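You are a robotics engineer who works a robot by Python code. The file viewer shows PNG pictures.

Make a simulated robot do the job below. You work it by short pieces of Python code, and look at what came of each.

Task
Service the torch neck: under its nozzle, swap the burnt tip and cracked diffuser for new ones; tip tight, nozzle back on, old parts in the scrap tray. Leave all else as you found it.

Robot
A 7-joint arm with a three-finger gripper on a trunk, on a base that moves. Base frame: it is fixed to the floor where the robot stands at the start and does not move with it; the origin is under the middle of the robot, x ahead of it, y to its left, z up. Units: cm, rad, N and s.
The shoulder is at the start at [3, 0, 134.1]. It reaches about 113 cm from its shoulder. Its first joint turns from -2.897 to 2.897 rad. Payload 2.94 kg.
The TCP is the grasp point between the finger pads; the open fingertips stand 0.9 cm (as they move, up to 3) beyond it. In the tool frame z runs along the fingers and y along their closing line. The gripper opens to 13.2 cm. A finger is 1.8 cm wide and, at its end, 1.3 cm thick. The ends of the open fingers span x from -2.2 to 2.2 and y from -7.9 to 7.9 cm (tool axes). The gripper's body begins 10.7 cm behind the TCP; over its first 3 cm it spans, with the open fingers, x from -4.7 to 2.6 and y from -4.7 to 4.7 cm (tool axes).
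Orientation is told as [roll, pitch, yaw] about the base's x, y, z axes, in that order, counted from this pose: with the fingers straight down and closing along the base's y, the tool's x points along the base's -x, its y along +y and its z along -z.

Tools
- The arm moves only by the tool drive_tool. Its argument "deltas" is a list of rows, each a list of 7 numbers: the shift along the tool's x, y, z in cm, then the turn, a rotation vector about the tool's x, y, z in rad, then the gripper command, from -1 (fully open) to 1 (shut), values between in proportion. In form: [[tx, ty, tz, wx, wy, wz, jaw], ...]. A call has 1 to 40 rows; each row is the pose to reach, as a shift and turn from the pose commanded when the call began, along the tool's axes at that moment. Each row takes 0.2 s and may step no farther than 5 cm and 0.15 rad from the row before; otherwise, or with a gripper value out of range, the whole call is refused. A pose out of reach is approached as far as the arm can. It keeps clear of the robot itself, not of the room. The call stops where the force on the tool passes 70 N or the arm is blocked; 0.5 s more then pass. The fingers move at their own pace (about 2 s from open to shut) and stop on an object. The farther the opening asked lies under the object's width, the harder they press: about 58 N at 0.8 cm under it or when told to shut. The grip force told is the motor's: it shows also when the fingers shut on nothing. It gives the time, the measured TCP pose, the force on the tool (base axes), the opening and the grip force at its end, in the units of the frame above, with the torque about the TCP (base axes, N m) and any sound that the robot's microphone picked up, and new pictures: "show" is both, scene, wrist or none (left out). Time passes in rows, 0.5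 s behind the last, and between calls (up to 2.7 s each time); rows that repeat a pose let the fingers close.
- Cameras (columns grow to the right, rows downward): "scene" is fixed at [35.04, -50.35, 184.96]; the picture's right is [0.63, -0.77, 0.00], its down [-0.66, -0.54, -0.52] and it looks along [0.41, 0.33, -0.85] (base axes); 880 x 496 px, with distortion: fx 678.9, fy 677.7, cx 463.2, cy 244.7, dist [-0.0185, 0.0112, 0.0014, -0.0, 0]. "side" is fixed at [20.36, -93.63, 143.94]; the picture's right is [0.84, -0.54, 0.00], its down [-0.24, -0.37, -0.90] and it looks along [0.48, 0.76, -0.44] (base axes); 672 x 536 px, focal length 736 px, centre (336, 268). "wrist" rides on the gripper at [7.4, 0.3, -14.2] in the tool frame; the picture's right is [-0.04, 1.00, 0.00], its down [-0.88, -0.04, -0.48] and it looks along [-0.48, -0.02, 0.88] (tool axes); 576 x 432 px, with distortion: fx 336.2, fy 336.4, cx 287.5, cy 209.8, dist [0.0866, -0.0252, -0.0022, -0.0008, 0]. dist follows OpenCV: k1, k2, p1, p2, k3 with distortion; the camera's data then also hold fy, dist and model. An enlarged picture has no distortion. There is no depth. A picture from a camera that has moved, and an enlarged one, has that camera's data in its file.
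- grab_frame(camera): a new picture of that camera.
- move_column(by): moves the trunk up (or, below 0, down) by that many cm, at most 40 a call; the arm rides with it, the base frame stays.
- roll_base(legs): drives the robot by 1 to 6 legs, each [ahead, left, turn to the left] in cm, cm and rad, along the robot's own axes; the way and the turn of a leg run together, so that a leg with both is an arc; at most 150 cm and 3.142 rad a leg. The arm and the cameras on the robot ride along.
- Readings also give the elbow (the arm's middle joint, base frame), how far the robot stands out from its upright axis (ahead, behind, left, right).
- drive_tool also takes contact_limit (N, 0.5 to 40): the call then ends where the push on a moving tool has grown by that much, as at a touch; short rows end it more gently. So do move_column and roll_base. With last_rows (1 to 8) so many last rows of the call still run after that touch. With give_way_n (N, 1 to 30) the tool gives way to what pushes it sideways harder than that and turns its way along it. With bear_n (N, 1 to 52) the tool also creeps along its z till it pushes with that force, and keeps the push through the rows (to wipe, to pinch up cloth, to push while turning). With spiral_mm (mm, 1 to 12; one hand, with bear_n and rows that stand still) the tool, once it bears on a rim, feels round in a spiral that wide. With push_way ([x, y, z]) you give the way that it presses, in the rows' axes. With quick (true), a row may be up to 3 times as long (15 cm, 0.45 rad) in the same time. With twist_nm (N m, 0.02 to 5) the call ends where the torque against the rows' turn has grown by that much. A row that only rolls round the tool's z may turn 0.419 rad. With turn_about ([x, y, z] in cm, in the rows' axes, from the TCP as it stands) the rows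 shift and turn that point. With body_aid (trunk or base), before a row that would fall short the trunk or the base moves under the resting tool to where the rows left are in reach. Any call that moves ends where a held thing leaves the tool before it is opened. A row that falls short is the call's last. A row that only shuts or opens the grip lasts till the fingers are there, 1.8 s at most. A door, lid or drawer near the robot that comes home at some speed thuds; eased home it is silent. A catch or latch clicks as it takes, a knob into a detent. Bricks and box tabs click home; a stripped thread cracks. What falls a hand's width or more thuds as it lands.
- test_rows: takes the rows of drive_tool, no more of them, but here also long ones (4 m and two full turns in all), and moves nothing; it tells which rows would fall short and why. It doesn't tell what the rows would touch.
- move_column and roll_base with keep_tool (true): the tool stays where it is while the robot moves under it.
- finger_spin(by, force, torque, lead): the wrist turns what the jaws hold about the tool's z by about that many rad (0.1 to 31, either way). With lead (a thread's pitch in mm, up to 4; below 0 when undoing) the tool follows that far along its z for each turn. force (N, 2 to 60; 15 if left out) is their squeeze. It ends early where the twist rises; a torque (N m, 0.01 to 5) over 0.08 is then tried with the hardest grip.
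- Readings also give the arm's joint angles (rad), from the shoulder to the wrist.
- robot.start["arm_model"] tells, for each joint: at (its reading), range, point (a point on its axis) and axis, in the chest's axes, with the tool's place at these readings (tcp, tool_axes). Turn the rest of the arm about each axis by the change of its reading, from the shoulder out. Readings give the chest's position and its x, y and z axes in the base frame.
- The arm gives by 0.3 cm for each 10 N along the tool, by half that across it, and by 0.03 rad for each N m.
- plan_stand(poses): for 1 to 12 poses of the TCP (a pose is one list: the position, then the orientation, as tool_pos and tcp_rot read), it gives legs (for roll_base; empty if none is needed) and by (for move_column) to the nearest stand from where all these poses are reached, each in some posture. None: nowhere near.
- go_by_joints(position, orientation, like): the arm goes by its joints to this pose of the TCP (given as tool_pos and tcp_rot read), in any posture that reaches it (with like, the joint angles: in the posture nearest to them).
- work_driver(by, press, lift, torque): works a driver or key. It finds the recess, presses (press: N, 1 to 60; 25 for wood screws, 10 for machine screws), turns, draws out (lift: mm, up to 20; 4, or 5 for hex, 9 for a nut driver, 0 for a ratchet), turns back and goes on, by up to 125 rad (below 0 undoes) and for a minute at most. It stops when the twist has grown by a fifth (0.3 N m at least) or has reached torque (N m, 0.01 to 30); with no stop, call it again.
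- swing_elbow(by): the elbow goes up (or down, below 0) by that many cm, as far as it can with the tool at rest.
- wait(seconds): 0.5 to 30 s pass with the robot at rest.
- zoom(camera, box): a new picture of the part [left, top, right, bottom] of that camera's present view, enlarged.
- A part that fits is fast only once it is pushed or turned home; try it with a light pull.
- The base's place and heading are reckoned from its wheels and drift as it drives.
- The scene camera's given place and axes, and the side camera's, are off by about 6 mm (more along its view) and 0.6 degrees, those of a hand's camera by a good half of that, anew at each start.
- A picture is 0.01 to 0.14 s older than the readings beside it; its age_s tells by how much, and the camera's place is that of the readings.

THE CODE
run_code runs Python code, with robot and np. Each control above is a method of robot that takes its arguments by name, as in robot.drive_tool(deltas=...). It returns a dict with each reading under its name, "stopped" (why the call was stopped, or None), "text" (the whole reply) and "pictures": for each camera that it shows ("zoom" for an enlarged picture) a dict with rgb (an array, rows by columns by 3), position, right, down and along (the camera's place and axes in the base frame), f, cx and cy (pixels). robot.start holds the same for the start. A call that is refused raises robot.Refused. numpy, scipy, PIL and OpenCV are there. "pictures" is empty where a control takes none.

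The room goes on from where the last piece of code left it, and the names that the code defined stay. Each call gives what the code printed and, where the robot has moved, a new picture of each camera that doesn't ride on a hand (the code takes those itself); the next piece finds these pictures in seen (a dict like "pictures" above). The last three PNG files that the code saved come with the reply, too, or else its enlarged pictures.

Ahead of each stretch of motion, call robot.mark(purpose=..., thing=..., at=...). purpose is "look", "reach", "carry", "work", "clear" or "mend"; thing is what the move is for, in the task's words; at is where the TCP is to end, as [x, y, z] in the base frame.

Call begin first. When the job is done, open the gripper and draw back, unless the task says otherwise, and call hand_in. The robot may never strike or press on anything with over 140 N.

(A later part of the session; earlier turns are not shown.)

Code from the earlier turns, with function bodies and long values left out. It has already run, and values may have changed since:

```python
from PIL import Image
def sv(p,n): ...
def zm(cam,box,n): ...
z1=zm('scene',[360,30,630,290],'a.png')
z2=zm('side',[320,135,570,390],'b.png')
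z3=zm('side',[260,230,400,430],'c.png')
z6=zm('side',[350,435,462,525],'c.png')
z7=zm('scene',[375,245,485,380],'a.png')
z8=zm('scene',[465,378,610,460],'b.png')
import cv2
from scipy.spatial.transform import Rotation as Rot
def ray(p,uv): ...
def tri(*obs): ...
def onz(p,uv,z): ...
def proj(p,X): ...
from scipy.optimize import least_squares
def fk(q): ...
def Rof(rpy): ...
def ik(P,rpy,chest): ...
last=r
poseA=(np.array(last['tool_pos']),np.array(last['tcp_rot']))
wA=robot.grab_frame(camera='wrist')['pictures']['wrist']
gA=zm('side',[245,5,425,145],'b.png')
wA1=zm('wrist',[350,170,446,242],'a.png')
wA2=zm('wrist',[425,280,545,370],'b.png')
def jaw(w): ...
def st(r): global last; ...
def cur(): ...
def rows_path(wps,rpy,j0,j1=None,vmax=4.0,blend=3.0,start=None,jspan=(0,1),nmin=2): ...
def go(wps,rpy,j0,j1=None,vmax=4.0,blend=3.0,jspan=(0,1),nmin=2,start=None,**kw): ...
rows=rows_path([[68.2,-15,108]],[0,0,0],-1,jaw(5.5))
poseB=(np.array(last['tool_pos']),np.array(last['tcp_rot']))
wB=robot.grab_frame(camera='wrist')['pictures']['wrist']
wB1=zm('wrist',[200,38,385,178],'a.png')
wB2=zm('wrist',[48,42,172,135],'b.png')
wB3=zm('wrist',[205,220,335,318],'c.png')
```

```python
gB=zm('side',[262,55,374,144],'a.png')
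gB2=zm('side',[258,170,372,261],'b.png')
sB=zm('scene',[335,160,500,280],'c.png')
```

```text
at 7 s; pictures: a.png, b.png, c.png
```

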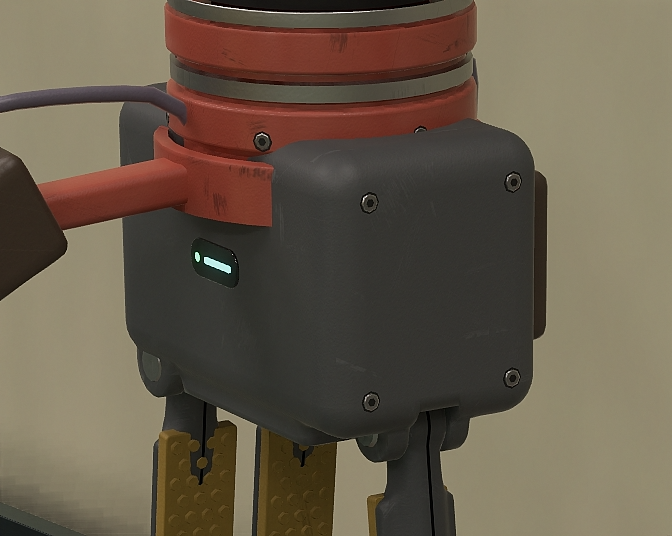

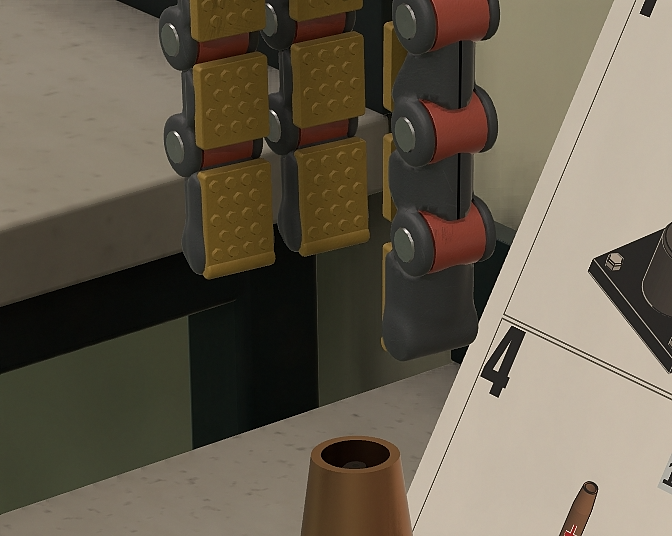

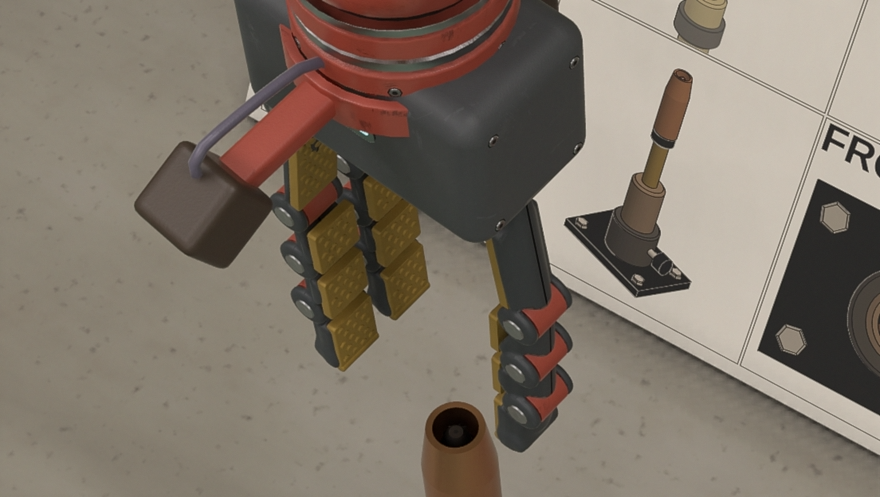

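```python
POSES={'A':poseA,'B':poseB}
OBS=[]  # pic, cam, posekey, point, uv
def add(pic,cam,pk,d,s=1.0):
    for n,uv in d.items(): OBS.append((pic,cam,pk,n,np.array(uv,float),s))
add(z3,'side',None,dict(noz=(305,46),bL=(216,406),bF=(318,483),bR=(406,438)))
add(z7,'scene',None,dict(noz=(407,67),bL=(318,324),bF=(486,423),bR=(560,314)))
add(wB1,'wrist','B',dict(noz=(287.5,364),bL=(388.5,68),bF=(154.5,109),bR=(187,267)))
add(gB2,'side',None,dict(noz=(355.5,454)));add(sB,'scene',None,dict(noz=(455,426.5),cBL=(791,340),cTL=(834.5,217.5)))
add(z6,'side',None,dict(tip=(223,61),dif=(432.5,285),k1=(62,167),k2=(230,299),k3=(393,198),p1=(610,397),p2=(447,511)))
add(z8,'scene',None,dict(tip=(301.5,138.5),dif=(514,288),k1=(168,207),k2=(346,314),k3=(437,158),p1=(648,295),p2=(562,453)))
add(wB2,'wrist','B',dict(tip=(348.7,217.7),dif=(143.5,247),k1=(456,83),k2=(257,119),k3=(330,308),p1=(130,338),p2=(49,156.5)))
add(wA1,'wrist','A',dict(dif=(210.5,243),k1=(481,114),k2=(308,137),k3=(309,272),p1=(106.5,284.5),p2=(98.5,155)))
add(wA2,'wrist','A',dict(cBR=(149,108),cTR=(198.5,254)))
add(wB3,'wrist','B',dict(cBR=(153.5,133.5),cTR=(152,312.5),cBL=(422,100.5),cTL=(440.5,280)))
add(z2,'side',None,dict(cBR=(391,472),cTR=(427,394),cBL=(300,421),cTL=(333,346)))
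add(z1,'scene',None,dict(cBR=(540.5,452),cTR=(563.5,395.5)))
add(gA,'side','A',dict(T1=(378.5,116),T2=(585,94),T3=(377,415),T4=(574,382),T5=(219,32),T6=(129,213)))
add(gB,'side','B',dict(T1=(370,202),T2=(513,182),T3=(371,402),T4=(512,378),T5=(262,141),T6=(197,257)))
add(sB,'scene','B',dict(T1=(494,141),T2=(574.5,62),T3=(500,226),T4=(578,147),T5=(395,93)))
def corr(pic,e):
    M=np.array([pic['right'],pic['down'],pic['along']],float).T
    q=dict(pic);q['position']=np.array(pic['position'])+M@e[:3]
    M2=M@Rot.from_rotvec(e[3:6]).as_matrix();q['right'],q['down'],q['along']=M2.T;return q
PRI={}   # point -> (xyz, sigma xyz)
EXTRA=[]
def bundle(verbose=True,sp=0.03,sr=0.001):
    global CE,PT,PE
    names=sorted({o[3] for o in OBS});pks=sorted(POSES)
    X0=[]
    for n in names:
        A=np.zeros((3,3));b=np.zeros(3)
        for pic,cam,pk,m,uv,s in OBS:
            if m!=n: continue
            o,v=ray(pic,uv)
            if n[0]=='T': P,R=POSES[pk][0],Rof(POSES[pk][1]);o=R.T@(o-P);v=R.T@v
            M=np.eye(3)-np.outer(v,v);A+=M;b+=M@o
        if n in PRI: A+=np.eye(3)*0.1;b+=0.1*np.array(PRI[n][0])
        X0.append(np.linalg.solve(A,b))
    cams=['scene','side','wrist']
    def un(x):
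        return ({c:x[6*i:6*i+6] for i,c in enumerate(cams)},{k:x[18+6*i:24+6*i] for i,k in enumerate(pks)},
                dict(zip(names,x[18+6*len(pks):].reshape(-1,3))))
    N=[]
    for pic,cam,pk,n,uv,s in OBS:
        M=np.array([pic['right'],pic['down'],pic['along']],float).T
        v=np.linalg.solve(M,ray(pic,uv)[1]);N.append((np.linalg.inv(M),v[:2]/v[2]))
    def f(x):
        ce,pe,pt=un(x);res=[]
        Rc={c:Rot.from_rotvec(ce[c][3:]).as_matrix() for c in cams};Rp={k:Rot.from_rotvec(pe[k][3:]).as_matrix() for k in pks}
        RR={k:Rof(POSES[k][1]) for k in pks}
        for (pic,cam,pk,n,uv,s),(Mi,nv) in zip(OBS,N):
            X=pt[n]
            if n[0]=='T':
                P=POSES[pk][0]
                X=P+RR[pk]@X if cam=='wrist' else P+pe[pk][:3]+Rp[pk]@RR[pk]@X
            elif cam=='wrist':
                P=POSES[pk][0];X=P+Rp[pk].T@(X-P-pe[pk][:3])
            c=Rc[cam].T@(Mi@(X-pic['position'])-ce[cam][:3])
            res+=list((c[:2]/c[2]-nv)*pic['f']/s)
        for c in cams:
            k=0.6 if c=='wrist' else 1
            res+=list(ce[c]/(k*np.array([.45,.45,.8,.008,.008,.008])))
        for k in pks: res+=list(pe[k]/np.array([sp]*3+[sr]*3))
        for n,(m,sg) in PRI.items():
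            if n in pt: res+=list((pt[n]-m)/np.array(sg))
        for g in EXTRA: res+=list(np.atleast_1d(g(pt)))
        return np.array(res)
    s=least_squares(f,np.r_[np.zeros(18+6*len(pks)),np.ravel(X0)],loss='soft_l1',f_scale=1.5,x_scale='jac')
    CE,PE,PT=un(s.x)
    rr=s.fun[:2*len(OBS)].reshape(-1,2)
    print('rms',np.sqrt((rr**2).mean()),'bad',[(o[1],o[2],o[3],r.round(1).tolist()) for o,r in zip(OBS,rr) if np.abs(r).max()>2.5])
    if verbose:
        for c in cams: print(c,CE[c])
        for k in pks: print(k,PE[k])
        for n in names: print(n,PT[n])
bundle()
wB4=zm('wrist',[195,115,395,265],'a.png')
```

```text
rms 0.39030877446633394 bad []
scene [ 0.015  0.146 -0.219 -0.002 -0.007  0.004]
side [ 0.744 -0.017 -0.186 -0.005 -0.004  0.001]
wrist [ 0.157 -0.103 -0.135  0.001 -0.005 -0.007]
A [-0.006  0.003 -0.005 -0.001 -0.     0.   ]
B [ 0.004 -0.001  0.005  0.001  0.    -0.   ]
T1 [  1.744  -4.518 -15.815]
T2 [ -1.655  -4.508 -15.812]
T3 [  1.767  -4.541 -11.821]
T4 [ -1.676  -4.484 -11.803]
T5 [  2.618  -1.85  -16.635]
T6 [  2.705   0.762 -13.799]
bF [ 65.626 -19.697  77.24 ]
bL [ 64.444 -10.365  77.188]
bR [ 71.979 -18.869  77.224]
cBL [ 89.661 -13.86   79.002]
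cBR [ 90.77  -23.327  79.017]
cTL [ 92.875 -13.465  84.627]
cTR [ 93.976 -22.948  84.64 ]
dif [ 67.483 -40.402  78.647]
k1 [ 63.912 -31.812  77.136]
k2 [ 64.582 -37.226  77.196]
k3 [ 69.492 -36.601  77.185]
noz [ 68.23  -14.551 100.854]
p1 [ 70.319 -43.04   76.203]
p2 [ 65.437 -43.676  76.182]
tip [ 66.667 -33.955  80.414]
at 7 s; pictures: a.png
```

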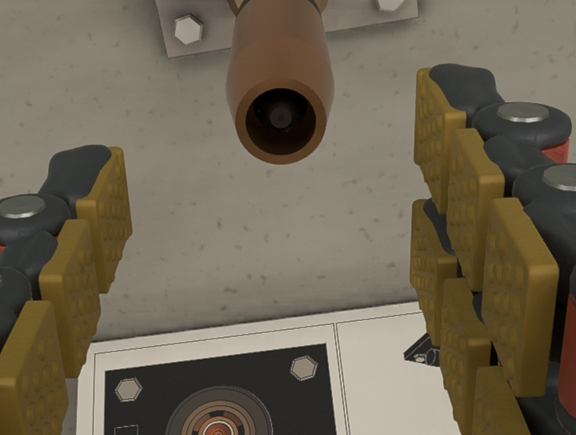

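```python
def C(pic,cam): return corr(pic,CE[cam])
def totool(X,pose): return Rof(pose[1]).T@(X-pose[0])
def onplane(p,uv,P,n):
    o,v=ray(p,uv);return o+v*np.dot(P-o,n)/np.dot(v,n)
for n,a,b,c in [('A+x',(417,70),(207,278),(343,371)),('B+x',(413,201),(303,255),(393,320)),('A-x',(416,163),(275,262),(378,338)),('B-x',(411,280),(369,240),(430,286))]:
    X,e=tri((C(wB4,'wrist'),a),(C(gB2,'side'),b),(C(sB,'scene'),c));print(n,totool(X,poseB),e)
    zt=X[2]
print('thumb',totool(onz(C(wB4,'wrist'),(122,149),zt),poseB),totool(onz(C(wB4,'wrist'),(132,230),zt),poseB))
def axis_z(p,uv,xy):
    o,v=ray(p,uv);t=np.dot(np.array(xy)-o[:2],v[:2])/np.dot(v[:2],v[:2]);X=o+t*v
    n=np.array([v[1],-v[0]])/np.linalg.norm(v[:2])
    return round(X[2],2),round(float(np.dot(X[:2]-xy,n)),3)
AX=np.array([68.23,-14.56])
for n,uv in [('rim L',(284,46)),('rim R',(326,46)),('cone L',(279,92)),('cone R',(331,92)),('bot L',(281,176)),('bot R',(332,176)),('ring L',(282,196))]:
    print(n,axis_z(C(z3,'side'),uv,AX))
for n,uv in [('tip L',(191,100)),('tip R',(251,100)),('tipb L',(190.5,176)),('tipb R',(249,176))]: print(n,axis_z(C(z6,'side'),uv,PT['tip'][:2]))
for n,uv in [('d L',(384,287)),('d R',(481,287)),('db L',(380,372)),('db R',(475,372)),('di L',(404,285)),('di R',(461,285))]: print(n,axis_z(C(z6,'side'),uv,PT['dif'][:2]))
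print('table',axis_z(C(z6,'side'),(447,523),PT['p2'][:2]),axis_z(C(z6,'side'),(230,345),PT['k2'][:2]))
```

```text
A+x [2.252 2.858 3.102] [0.06, 0.06, 0.02]
B+x [-0.324  2.872  3.095] [0.07, 0.04, 0.04]
A-x [0.467 2.863 3.124] [0.07, 0.01, 0.06]
B-x [-2.127  2.857  3.128] [0.01, 0.02, 0.0]
thumb [ 0.871 -2.687  3.136] [-0.827 -2.674  3.135]
rim L (np.float64(100.87), -1.07)
rim R (np.float64(100.83), 1.103)
cone L (np.float64(98.22), -1.379)
cone R (np.float64(98.18), 1.342)
bot L (np.float64(93.21), -1.367)
bot R (np.float64(93.16), 1.359)
ring L (np.float64(91.98), -1.337)
tip L (np.float64(79.28), -0.671)
tip R (np.float64(79.38), 0.642)
tipb L (np.float64(77.13), -0.628)
tipb R (np.float64(77.22), 0.666)
d L (np.float64(78.47), -1.001)
d R (np.float64(78.74), 1.015)
db L (np.float64(76.1), -0.98)
db R (np.float64(76.38), 1.017)
di L (np.float64(78.57), -0.587)
di R (np.float64(78.73), 0.598)
table (np.float64(75.84), 0.019) (np.float64(75.91), 0.051)
at 7 s; pictures: none, as the robot has not moved
```

```python
add(wB4,'wrist','B',dict(TA1=(417,70),TB1=(413,201),TA2=(416,163),TB2=(411,280),TC1=(122,149),TC2=(132,230)),2.)
add(gB2,'side','B',dict(TA1=(207,278),TB1=(303,255),TA2=(275,262),TB2=(369,240)),2.)
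add(sB,'scene','B',dict(TA1=(343,371),TB1=(393,320),TA2=(378,338),TB2=(430,286)),2.)
for n,m in dict(TA1=(2.2,2.76,3),TA2=(.4,2.76,3),TB1=(-.4,2.76,3),TB2=(-2.2,2.76,3),TC1=(.87,-2.76,3),TC2=(-.87,-2.76,3)).items(): PRI[n]=(np.array(m),(.04,.04,.08))
bundle(False);print({k:PT[k] for k in('noz','tip','dif','k1','p1')},(PT['bL']+PT['bR'])/2)
AX=PT['noz'][:2].copy()
tgt=[*AX,98.3]
robot.mark(purpose='reach',thing='nozzle',at=[float(v) for v in tgt])
rows=rows_path([tgt],[0,0,0],jaw(5.5),jaw(4.2),vmax=2.2)
st(robot.drive_tool(deltas=rows))
poseC=(np.array(last['tool_pos']),np.array(last['tcp_rot']))
wC=zm('wrist',[170,100,410,310],'a.png')
st(robot.drive_tool(deltas=[[0,0,0,0,0,0,jaw(1.8)]]))
poseC2=(np.array(last['tool_pos']),np.array(last['tcp_rot']))
wC2=zm('wrist',[170,100,410,310],'b.png')
gC2=zm('side',[258,225,372,316],'c.png')
```

```text
rms 0.4121777280604881 bad []
{'noz': array([ 68.296, -14.652, 100.971]), 'tip': array([ 66.741, -34.072,  80.545]), 'dif': array([ 67.557, -40.521,  78.782]), 'k1': array([ 63.988, -31.93 ,  77.267]), 'p1': array([ 70.394, -43.16 ,  76.343])} [ 68.282 -14.736  77.339]
t 9.4 pos [68.37, -14.62, 98.37] rot [0.0, -0.004, 0.0] F [0.0, 0.1, 0.0] M [-0.03, -0.05, 0.04] w 4.29 gf 0.0 stop None
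   | joint angles: [-0.002, 0.393, 0.707, 1.602, 0.005, 0.431, -0.002]
   | joints allow a turn about the tool's z of: [2.967, -2.967]
   | trunk travel left (down, up): [-40.5, 13.5]
t 11.3 pos [68.5, -14.62, 98.45] rot [-0.002, -0.003, -0.005] F [1.6, 0.9, 1.4] M [-0.02, -0.04, 0.0] w 2.6 gf 55.1 stop None
   | mean force: [0.22, 0.23, 0.56]
   | joint angles: [-0.003, 0.394, 0.705, 1.6, 0.0, 0.435, 0.01]
   | joints allow a turn about the tool's z of: [2.967, -2.967]
   | trunk travel left (down, up): [-40.5, 13.5]
at 11 s; pictures: scene, side, a.png, b.png, c.png
```

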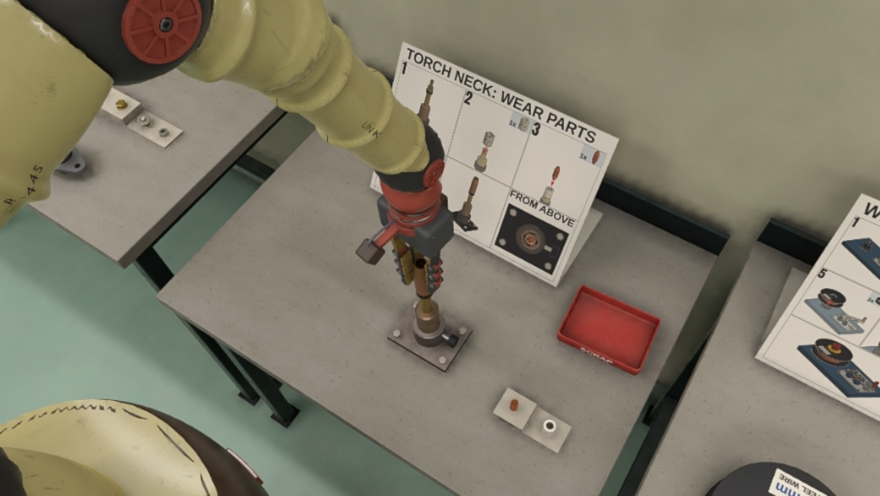

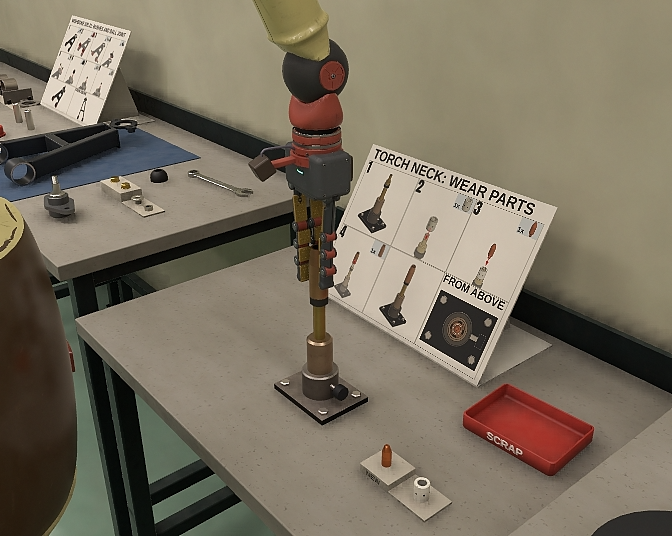

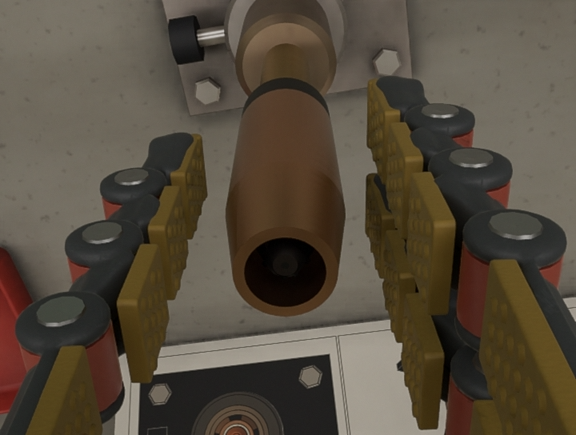

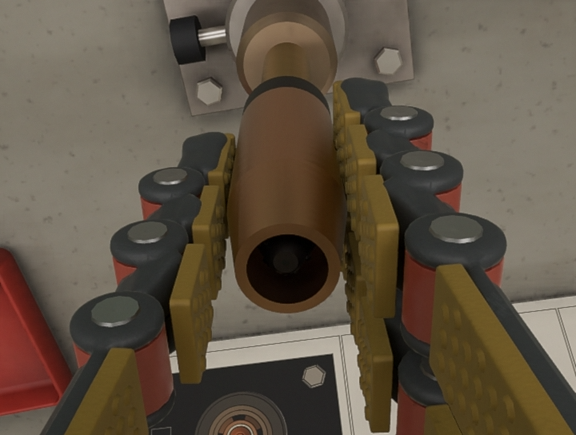

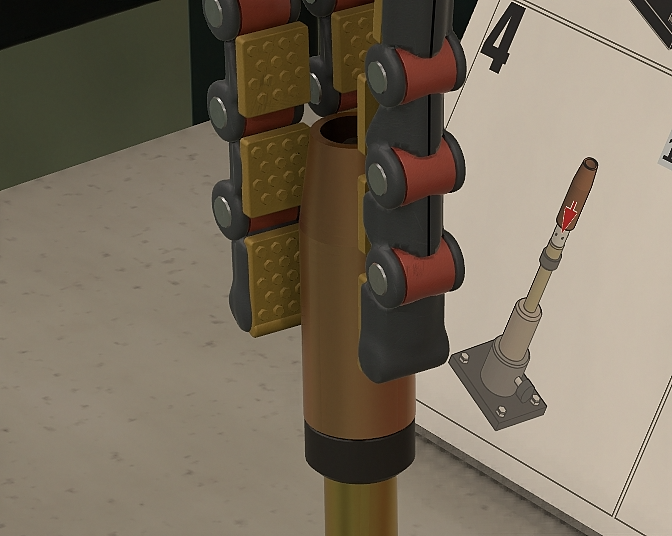

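```python
robot.mark(purpose='work',thing='nozzle',at=[68.4,-14.63,108.0])
J=jaw(1.8)
rows=[[0,0,-d,0,0,0,J] for d in [0.2,0.5,0.9,1.3,1.8,2.3,3,4,5,6,7,8,9,9.6]]
st(robot.drive_tool(deltas=rows,contact_limit=35))
poseD=(np.array(last['tool_pos']),np.array(last['tcp_rot']))
gD=zm('side',[230,180,410,324],'a.png')
wD=zm('wrist',[170,40,410,310],'b.png')
```

```text
t 15.9 pos [68.34, -14.51, 107.83] rot [-0.004, -0.003, -0.005] F [0.8, -0.6, -1.6] M [0.02, 0.02, 0.0] w 2.6 gf 56.1 stop None
   | joint angles: [-0.003, 0.241, 0.635, 1.67, -0.003, 0.59, 0.014]
   | joints allow a turn about the tool's z of: [2.967, -2.967]
   | trunk travel left (down, up): [-40.5, 13.5]
   | heard: pop
at 16 s; pictures: scene, side, a.png, b.png
```

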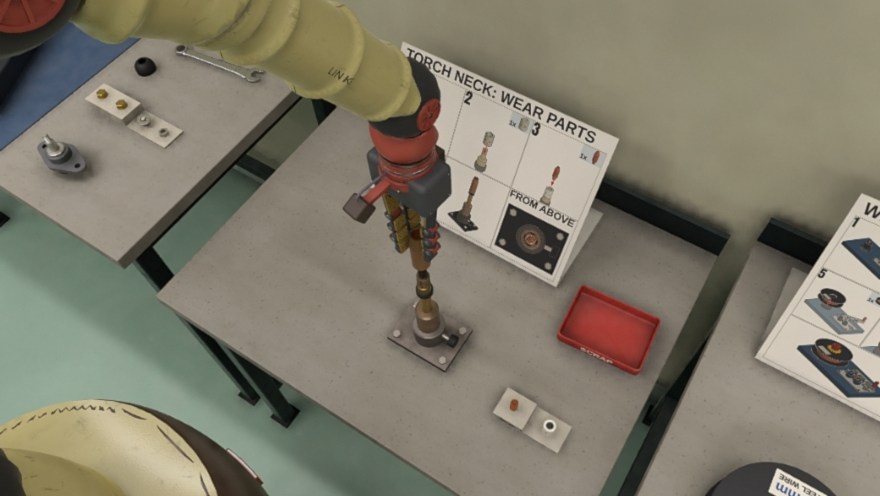

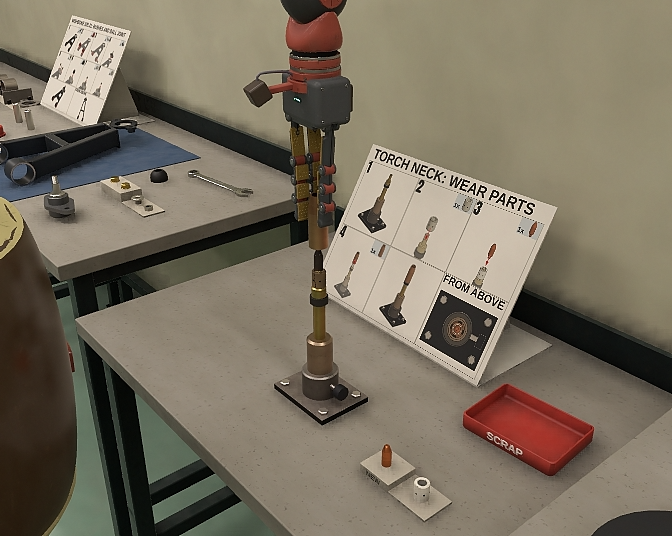

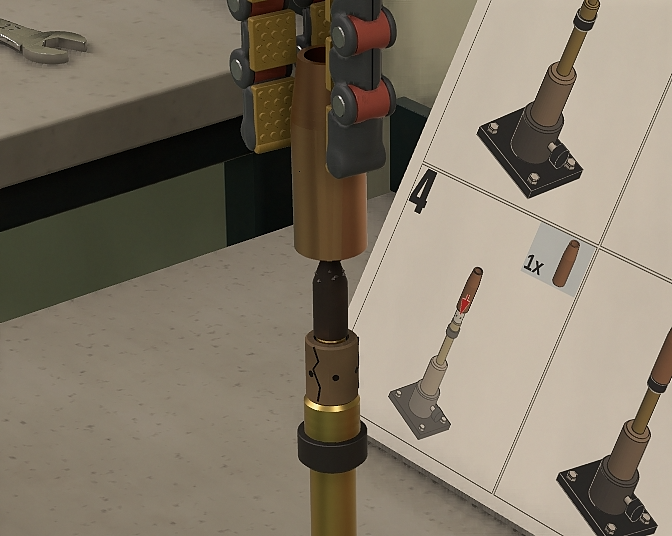

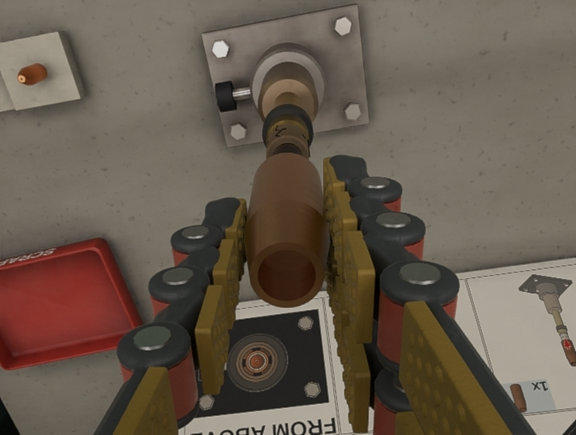

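```python
NP=np.array([71.0,-0.5])
robot.mark(purpose='carry',thing='nozzle',at=[71,-0.5,81.15])
rows=rows_path([[70.5,-2,109],[*NP,82.0]],[0,0,0],J,blend=8)
print(robot.test_rows(deltas=rows)['text'])
st(robot.drive_tool(deltas=rows))
rows=[[0,0,d,0,0,0,J] for d in np.arange(0.2,1.61,0.14)]
st(robot.drive_tool(deltas=[[float(v) for v in r] for r in rows],contact_limit=3))
poseE=(np.array(last['tool_pos']),np.array(last['tcp_rot']))
gE=zm('side',[200,200,400,360],'a.png')
wE=robot.grab_frame(camera='wrist')['pictures']['wrist']; sv(wE,'b.png')
gE2=zm('side',[262,235,374,324],'c.png')
```

```text
every row is in reach
t 18.9 pos [70.78, -0.73, 82.52] rot [0.001, 0.001, 0.004] F [-1.2, -1.6, 6.4] M [-0.03, 0.18, 0.01] w 2.6 gf 55.7 stop None
   | joint angles: [-0.253, 0.789, 0.712, 1.297, 0.002, 0.34, 0.25]
   | joints allow a turn about the tool's z of: [2.618, -3.142]
   | trunk travel left (down, up): [-40.5, 13.5]
t 19.6 pos [70.83, -0.69, 82.52] rot [0.001, 0.001, 0.004] F [-1.1, 0.1, 4.1] M [-0.07, 0.12, 0.01] w 2.6 gf 55.8 stop stopped in row 1: the force on the tool changed by as much as was asked; the commanded pose now lies on the row's line, as far along as the tool got
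   | joint angles: [-0.253, 0.787, 0.714, 1.299, 0.002, 0.339, 0.251]
   | joints allow a turn about the tool's z of: [2.618, -3.142]
   | trunk travel left (down, up): [-40.5, 13.5]
   | stopped in row 1: the force on the tool changed by as much as was asked; the commanded pose now lies on the row's line, as far along as the tool got
at 20 s; pictures: scene, side, a.png, b.png, c.png
```

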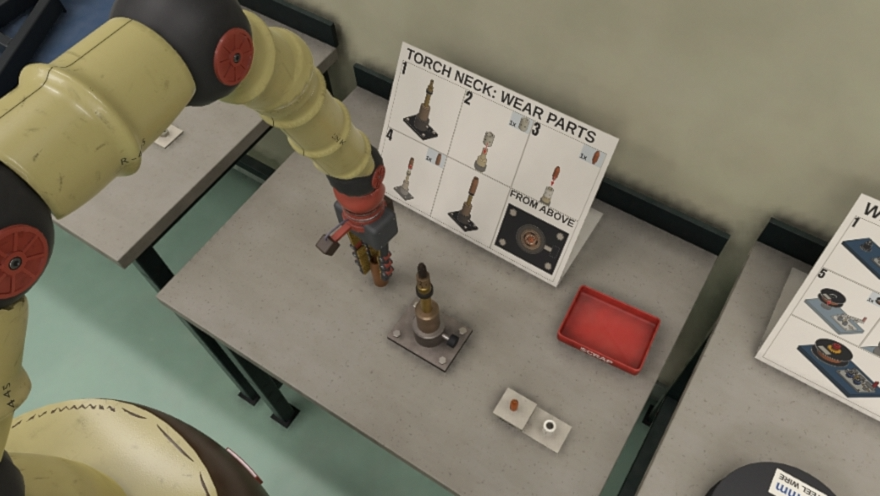

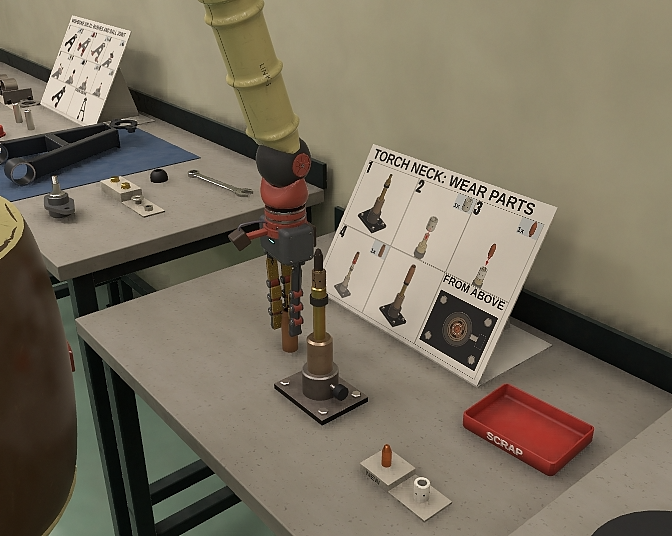

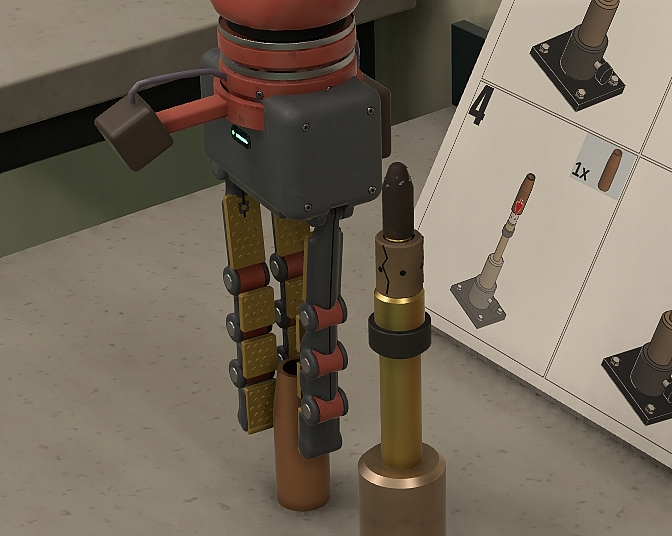

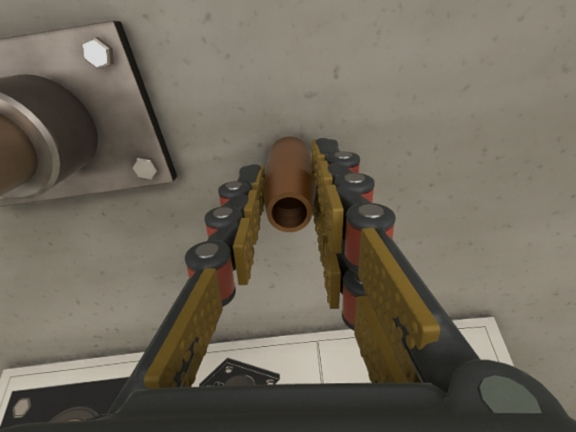

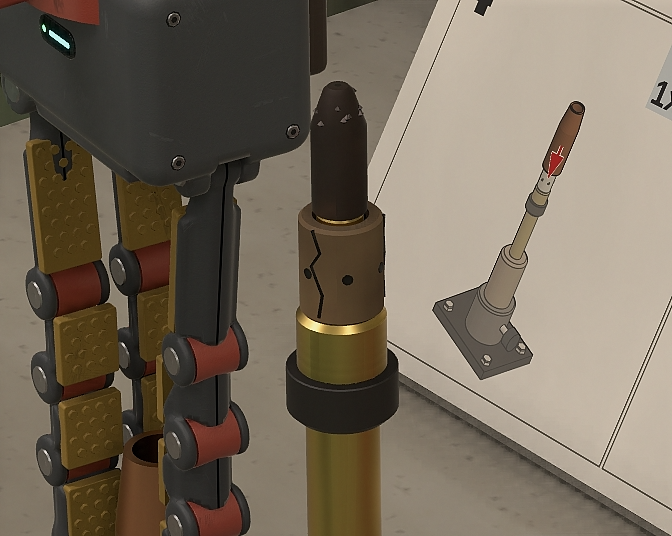

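```python
robot.mark(purpose='clear',thing='nozzle',at=[70.8,-0.7,82.5])
st(robot.drive_tool(deltas=[[0,0,0,0,0,0,jaw(4.4)]]))
poseF=(np.array(last['tool_pos']),np.array(last['tcp_rot']))
wF=zm('wrist',[200,115,380,250],'a.png')
gF=zm('side',[235,280,347,369],'b.png')
wF2=zm('wrist',[10,10,250,190],'c.png')
for n,uv in [('top',(338,87)),('cone L',(311,127)),('cone R',(366,127)),('tb L',(312,210)),('tb R',(367,210)),('dt L',(298,219)),('dt R',(383,219)),('db L',(300,306)),('db R',(384,306)),('seat L',(296,316)),('seat R',(387,316)),('ring L',(286,368)),('ring R',(399,368))]:
    print(n,axis_z(C(gE2,'side'),uv,AX))
```

```text
t 20.9 pos [70.8, -0.69, 82.54] rot [-0.001, 0.001, 0.004] F [0.1, 0.9, -0.3] M [0.03, 0.02, 0.03] w 4.45 gf 0.0 stop None
   | mean force: [0.01, 0.23, 0.1]
   | joint angles: [-0.253, 0.784, 0.714, 1.3, -0.002, 0.339, 0.253]
   | joints allow a turn about the tool's z of: [2.618, -3.142]
   | trunk travel left (down, up): [-40.5, 13.5]
top (np.float64(100.63), 0.017)
cone L (np.float64(99.62), -0.624)
cone R (np.float64(99.6), 0.654)
tb L (np.float64(97.46), -0.635)
tb R (np.float64(97.44), 0.655)
dt L (np.float64(97.23), -0.967)
dt R (np.float64(97.2), 1.029)
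db L (np.float64(94.91), -0.96)
db R (np.float64(94.88), 1.033)
seat L (np.float64(94.65), -1.059)
seat R (np.float64(94.61), 1.102)
ring L (np.float64(93.25), -1.322)
ring R (np.float64(93.2), 1.378)
at 21 s; pictures: scene, side, a.png, b.png, c.png
```

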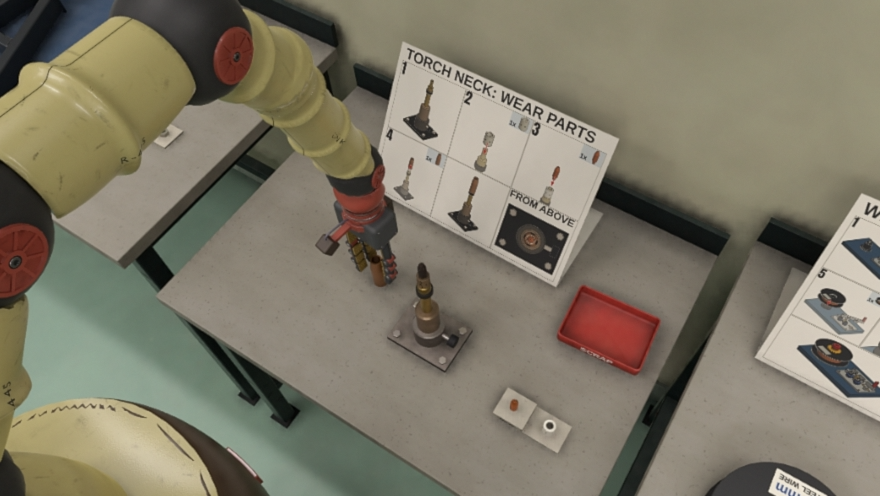

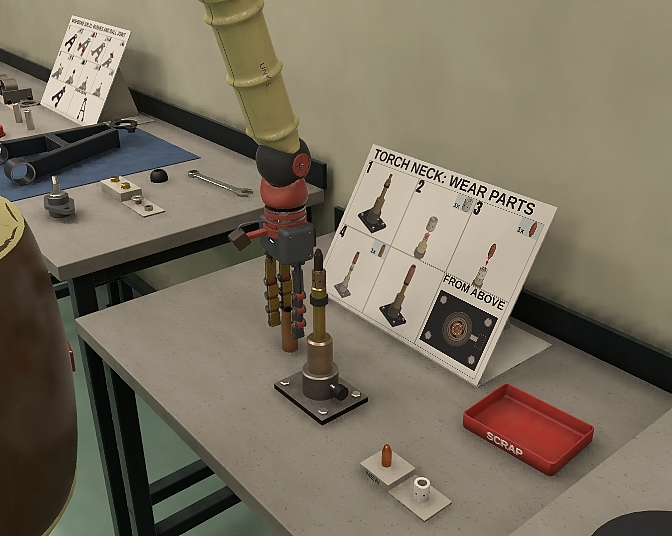

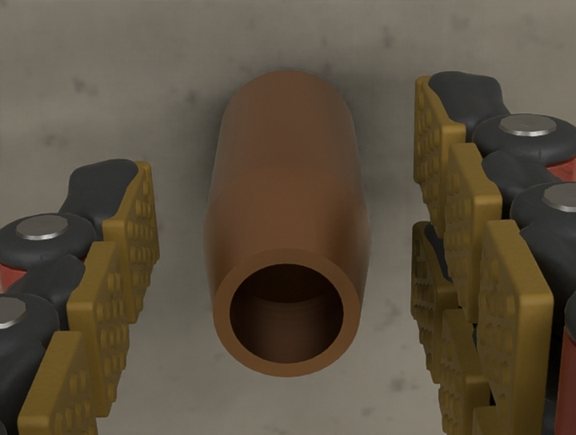

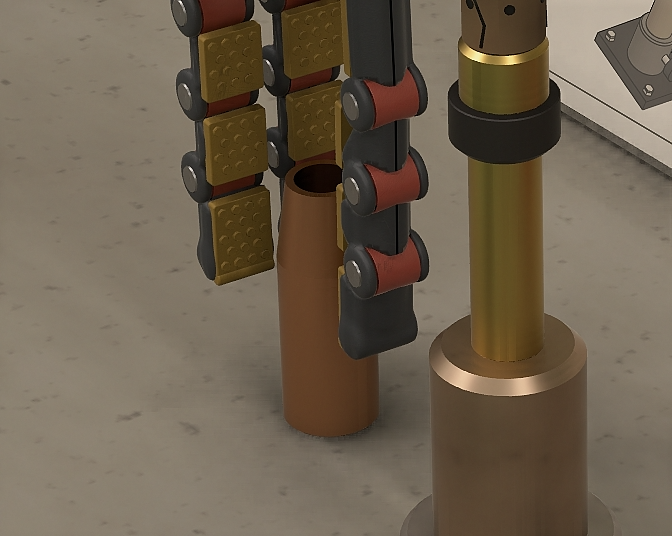

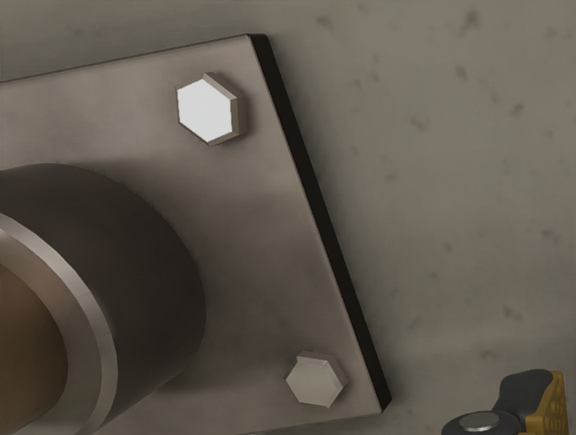

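```python
POSES.update(C=poseC,D=poseD,E=poseE,F=poseF)
add(wB1,'wrist','B',dict(bB=(406,231)))
add(wC,'wrist','C',dict(noz=(285,271.3),bR=(207,92.5),bB=(387,63),cBR=(159,394),cBL=(311,376)))
add(wD,'wrist','D',dict(bL=(344,26.5),bF=(220,49),bR=(238,132),bB=(352.5,112),tip=(22.5,78),cBL=(306,324),cTL=(313,390)))
add(gE,'side','E',dict(T1=(306,128),T2=(372,114),T3=(308,208),T4=(372,191),T5=(260,95)))
add(gE2,'side','E',dict(T1=(173,20),T3=(178,163),T4=(293,132),T6=(44,28)))
add(wF2,'wrist','F',dict(bL=(205.5,111),bB=(314,383)))
bundle(False);print({k:PT[k] for k in('noz','tip','dif','k1','p1')},(PT['bL']+PT['bR']+PT['bF']+PT['bB'])/4,PE)
AX=PT['noz'][:2].copy()
NZ,e=tri((C(wF,'wrist'),(287,313)),(C(gF,'side'),(321,178)));print('nozzle top',NZ,e)
tgt=[*AX,100.6]
robot.mark(purpose='reach',thing='burnt tip',at=[float(v) for v in tgt])
p=cur()[0]
go([[p[0],p[1],107],[*AX,107],[*AX,104.5]],[0,0,0],jaw(4.4),jaw(3.0),blend=5,jspan=(0.3,0.8))
poseG=(np.array(last['tool_pos']),np.array(last['tcp_rot']))
wG=zm('wrist',[200,115,380,250],'a.png')
gG=zm('side',[262,215,374,304],'b.png')
```

```text
rms 0.46081402535995225 bad []
{'noz': array([ 68.32 , -14.621, 100.943]), 'tip': array([ 66.883, -34.079,  80.492]), 'dif': array([ 67.721, -40.537,  78.736]), 'k1': array([ 64.136, -31.948,  77.195]), 'p1': array([ 70.577, -43.18 ,  76.303])} [ 68.406 -14.738  77.266] {'A': array([-0.012,  0.005, -0.001, -0.001,  0.   ,  0.   ]), 'B': array([ 0.003,  0.021, -0.016,  0.002,  0.   , -0.   ]), 'C': array([ 0.002, -0.019,  0.001,  0.   , -0.   ,  0.   ]), 'D': array([ 0.021, -0.021,  0.003, -0.001, -0.001, -0.   ]), 'E': array([-0.001,  0.012,  0.023, -0.   ,  0.   , -0.   ]), 'F': array([-0.013,  0.002, -0.01 ,  0.   ,  0.   , -0.   ])}
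nozzle top [70.902 -0.535 83.354] [0.04, 0.04]
t 23.9 pos [68.46, -14.68, 104.45] rot [0.004, 0.002, -0.002] F [0.3, -1.2, -1.1] M [-0.01, 0.02, 0.01] w 3.11 gf 0.1 stop None
   | joint angles: [-0.002, 0.291, 0.668, 1.642, 0.009, 0.534, -0.002]
   | joints allow a turn about the tool's z of: [2.967, -2.967]
   | trunk travel left (down, up): [-40.5, 13.5]
at 24 s; pictures: scene, side, a.png, b.png
```

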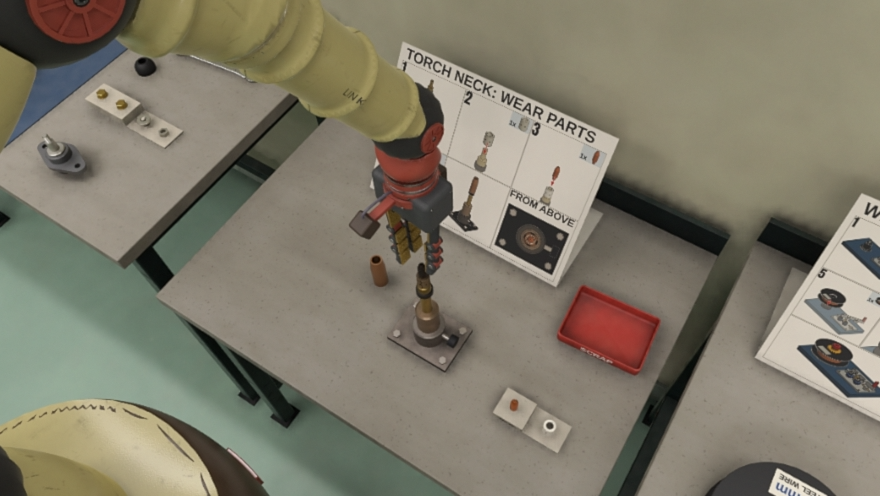

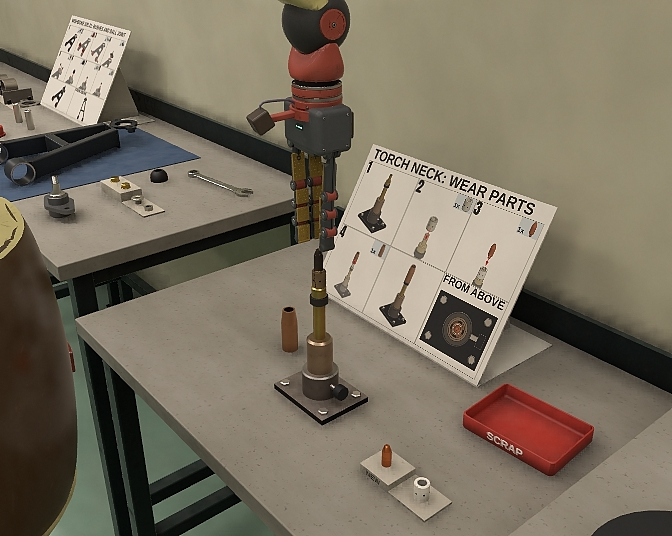

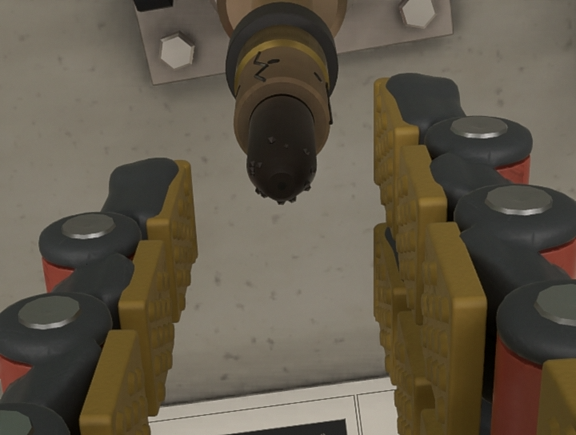

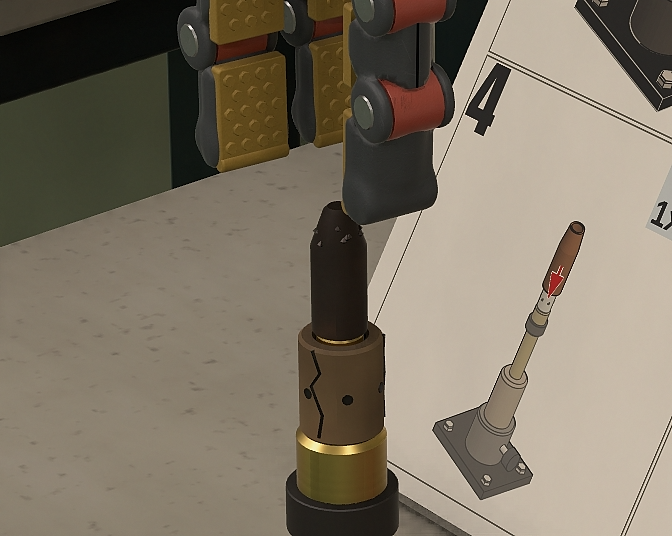

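```python
X,e=tri((C(wG,'wrist'),(281,184)),(C(gE2,'side'),(338,87)));print(X,e,totool(X,poseG))
X2,e=tri((C(wG,'wrist'),(375,79)),(C(gG,'side'),(220,172)));print(totool(X2,poseG),e)
go([[68.35,-14.64,100.62]],[0,0,0],jaw(3.0),jaw(2.4),vmax=1.5)
poseH=(np.array(last['tool_pos']),np.array(last['tcp_rot']))
wH=zm('wrist',[200,115,380,250],'a.png')
gH=zm('side',[262,215,374,304],'b.png')
```

```text
[ 68.358 -14.565 100.568] [0.01, 0.01] [0.095 0.099 3.882]
[2.248 1.745 3.105] [0.02, 0.02]
t 24.9 pos [68.36, -14.54, 100.56] rot [0.0, -0.004, -0.003] F [0.0, 0.3, -0.3] M [0.01, 0.02, -0.01] w 2.38 gf 0.1 stop None
   | joint angles: [-0.005, 0.349, 0.7, 1.618, 0.0, 0.464, 0.01]
   | joints allow a turn about the tool's z of: [2.967, -2.967]
   | trunk travel left (down, up): [-40.5, 13.5]
at 25 s; pictures: scene, side, a.png, b.png
```

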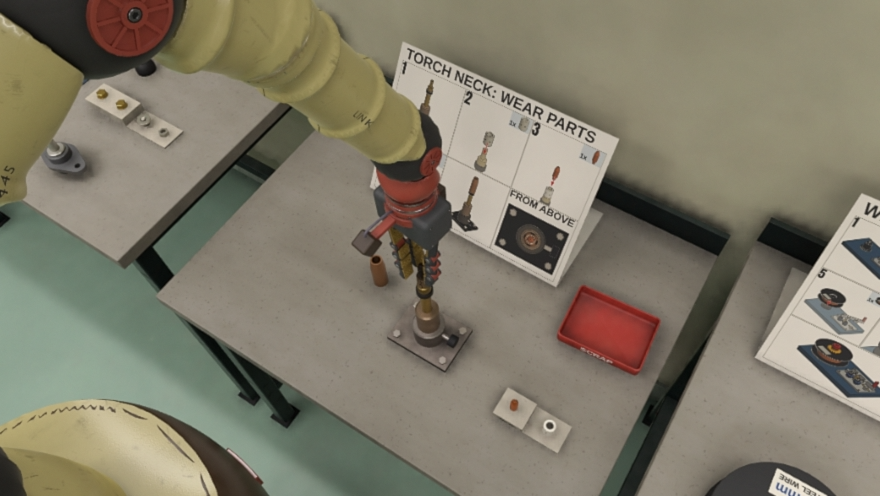

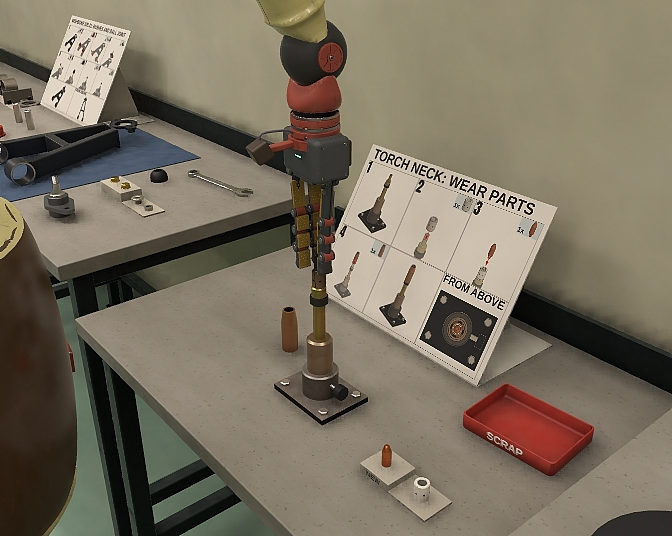

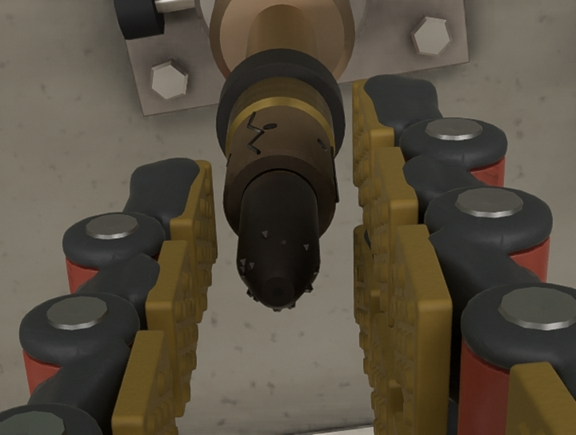

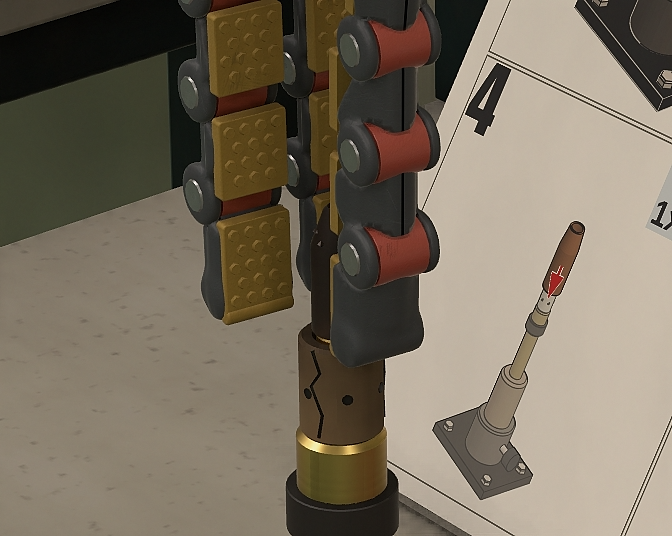

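```python
X2,e=tri((C(wH,'wrist'),(354,81)),(C(gH,'side'),(226,325)));print(X2,totool(X2,poseH),e, axis_z(C(gG,'side'),(298,338),AX))
robot.mark(purpose='work',thing='burnt tip',at=[68.36,-14.56,101.4])
st(robot.finger_spin(by=-6.28,force=25,torque=1.0,lead=-1.25))
poseI=(np.array(last['tool_pos']),np.array(last['tcp_rot']))
wI=zm('wrist',[200,115,380,250],'a.png')
gI=zm('side',[262,215,374,304],'b.png')
```

```text
[ 66.084 -13.223  97.546] [2.292 1.31  3.005] [0.0, 0.0] (np.float64(97.22), -0.954)
t 43.5 pos [68.44, -14.65, 100.86] rot [-0.003, -0.006, 0.002] F [-0.6, 0.1, 0.3] M [0.0, 0.02, -0.01] w 1.66 gf 0.1 stop None
   | mean force: [0.09, 0.13, -2.52]
   | joint angles: [-0.003, 0.347, 0.698, 1.62, -0.002, 0.466, 0.007]
   | trunk travel left (down, up): [-40.5, 13.5]
   | fingers rolled: -6.283
   | strokes: 4
at 44 s; pictures: scene, side, a.png, b.png
```

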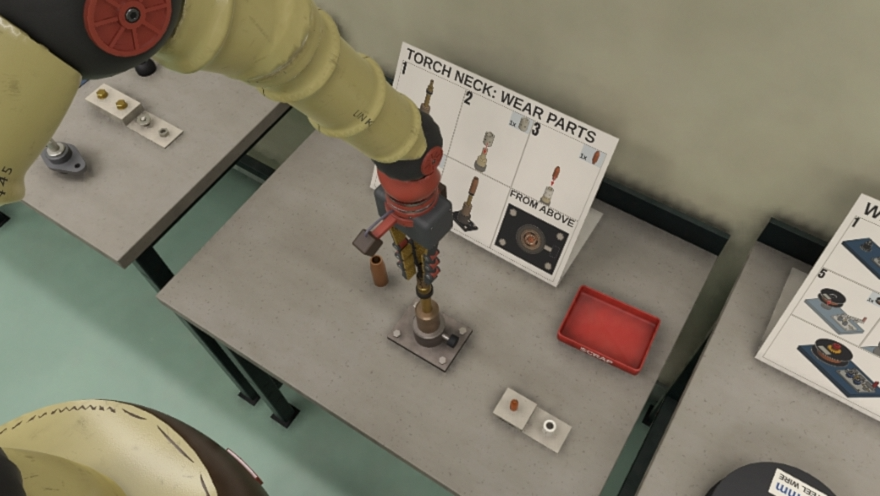

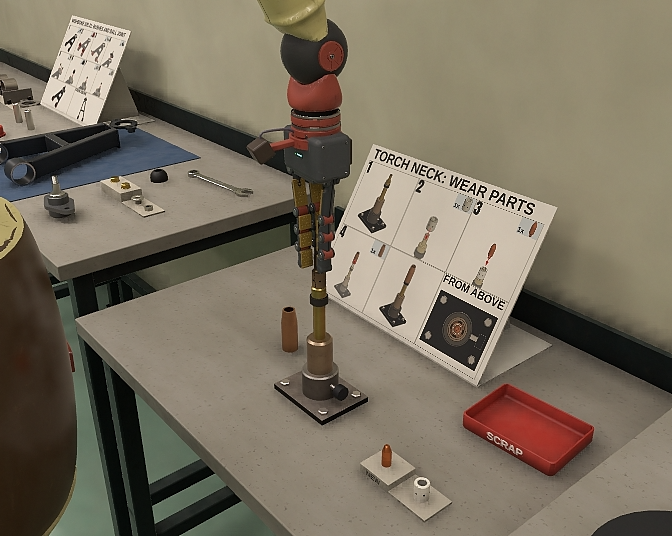

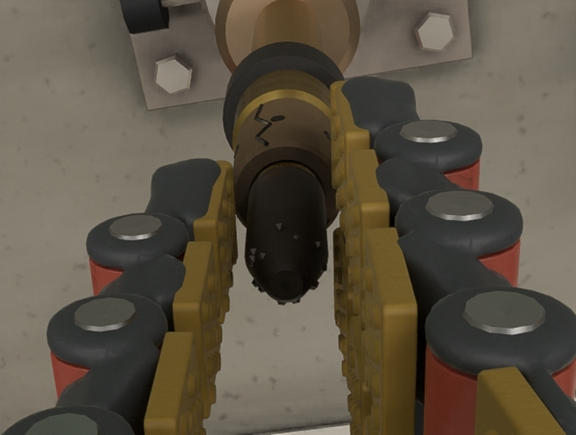

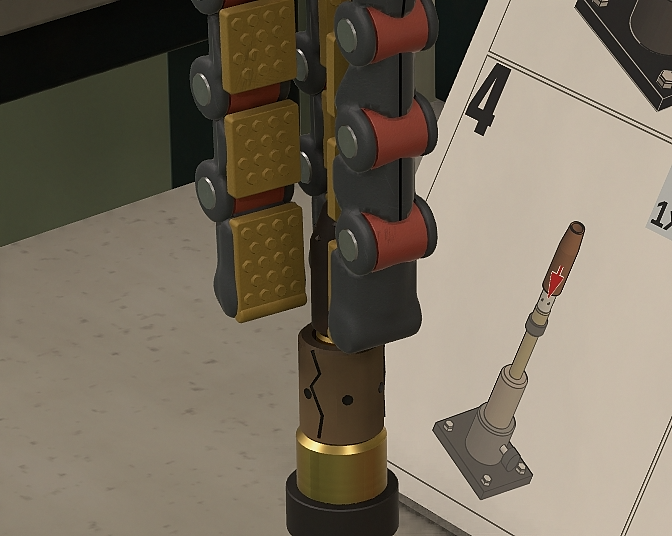

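```python
def crop(p,b,k=4): return cv2.resize(p['rgb'][b[1]:b[3],b[0]:b[2]],None,fx=k,fy=k,interpolation=cv2.INTER_CUBIC)
im=np.hstack([crop(p,(290,200,360,370)) for p in (gG,gH,gI)])
Image.fromarray((255*(im/255.)**0.6).astype(np.uint8)).save('a.png')
```

```text
at 44 s; pictures: a.png
```

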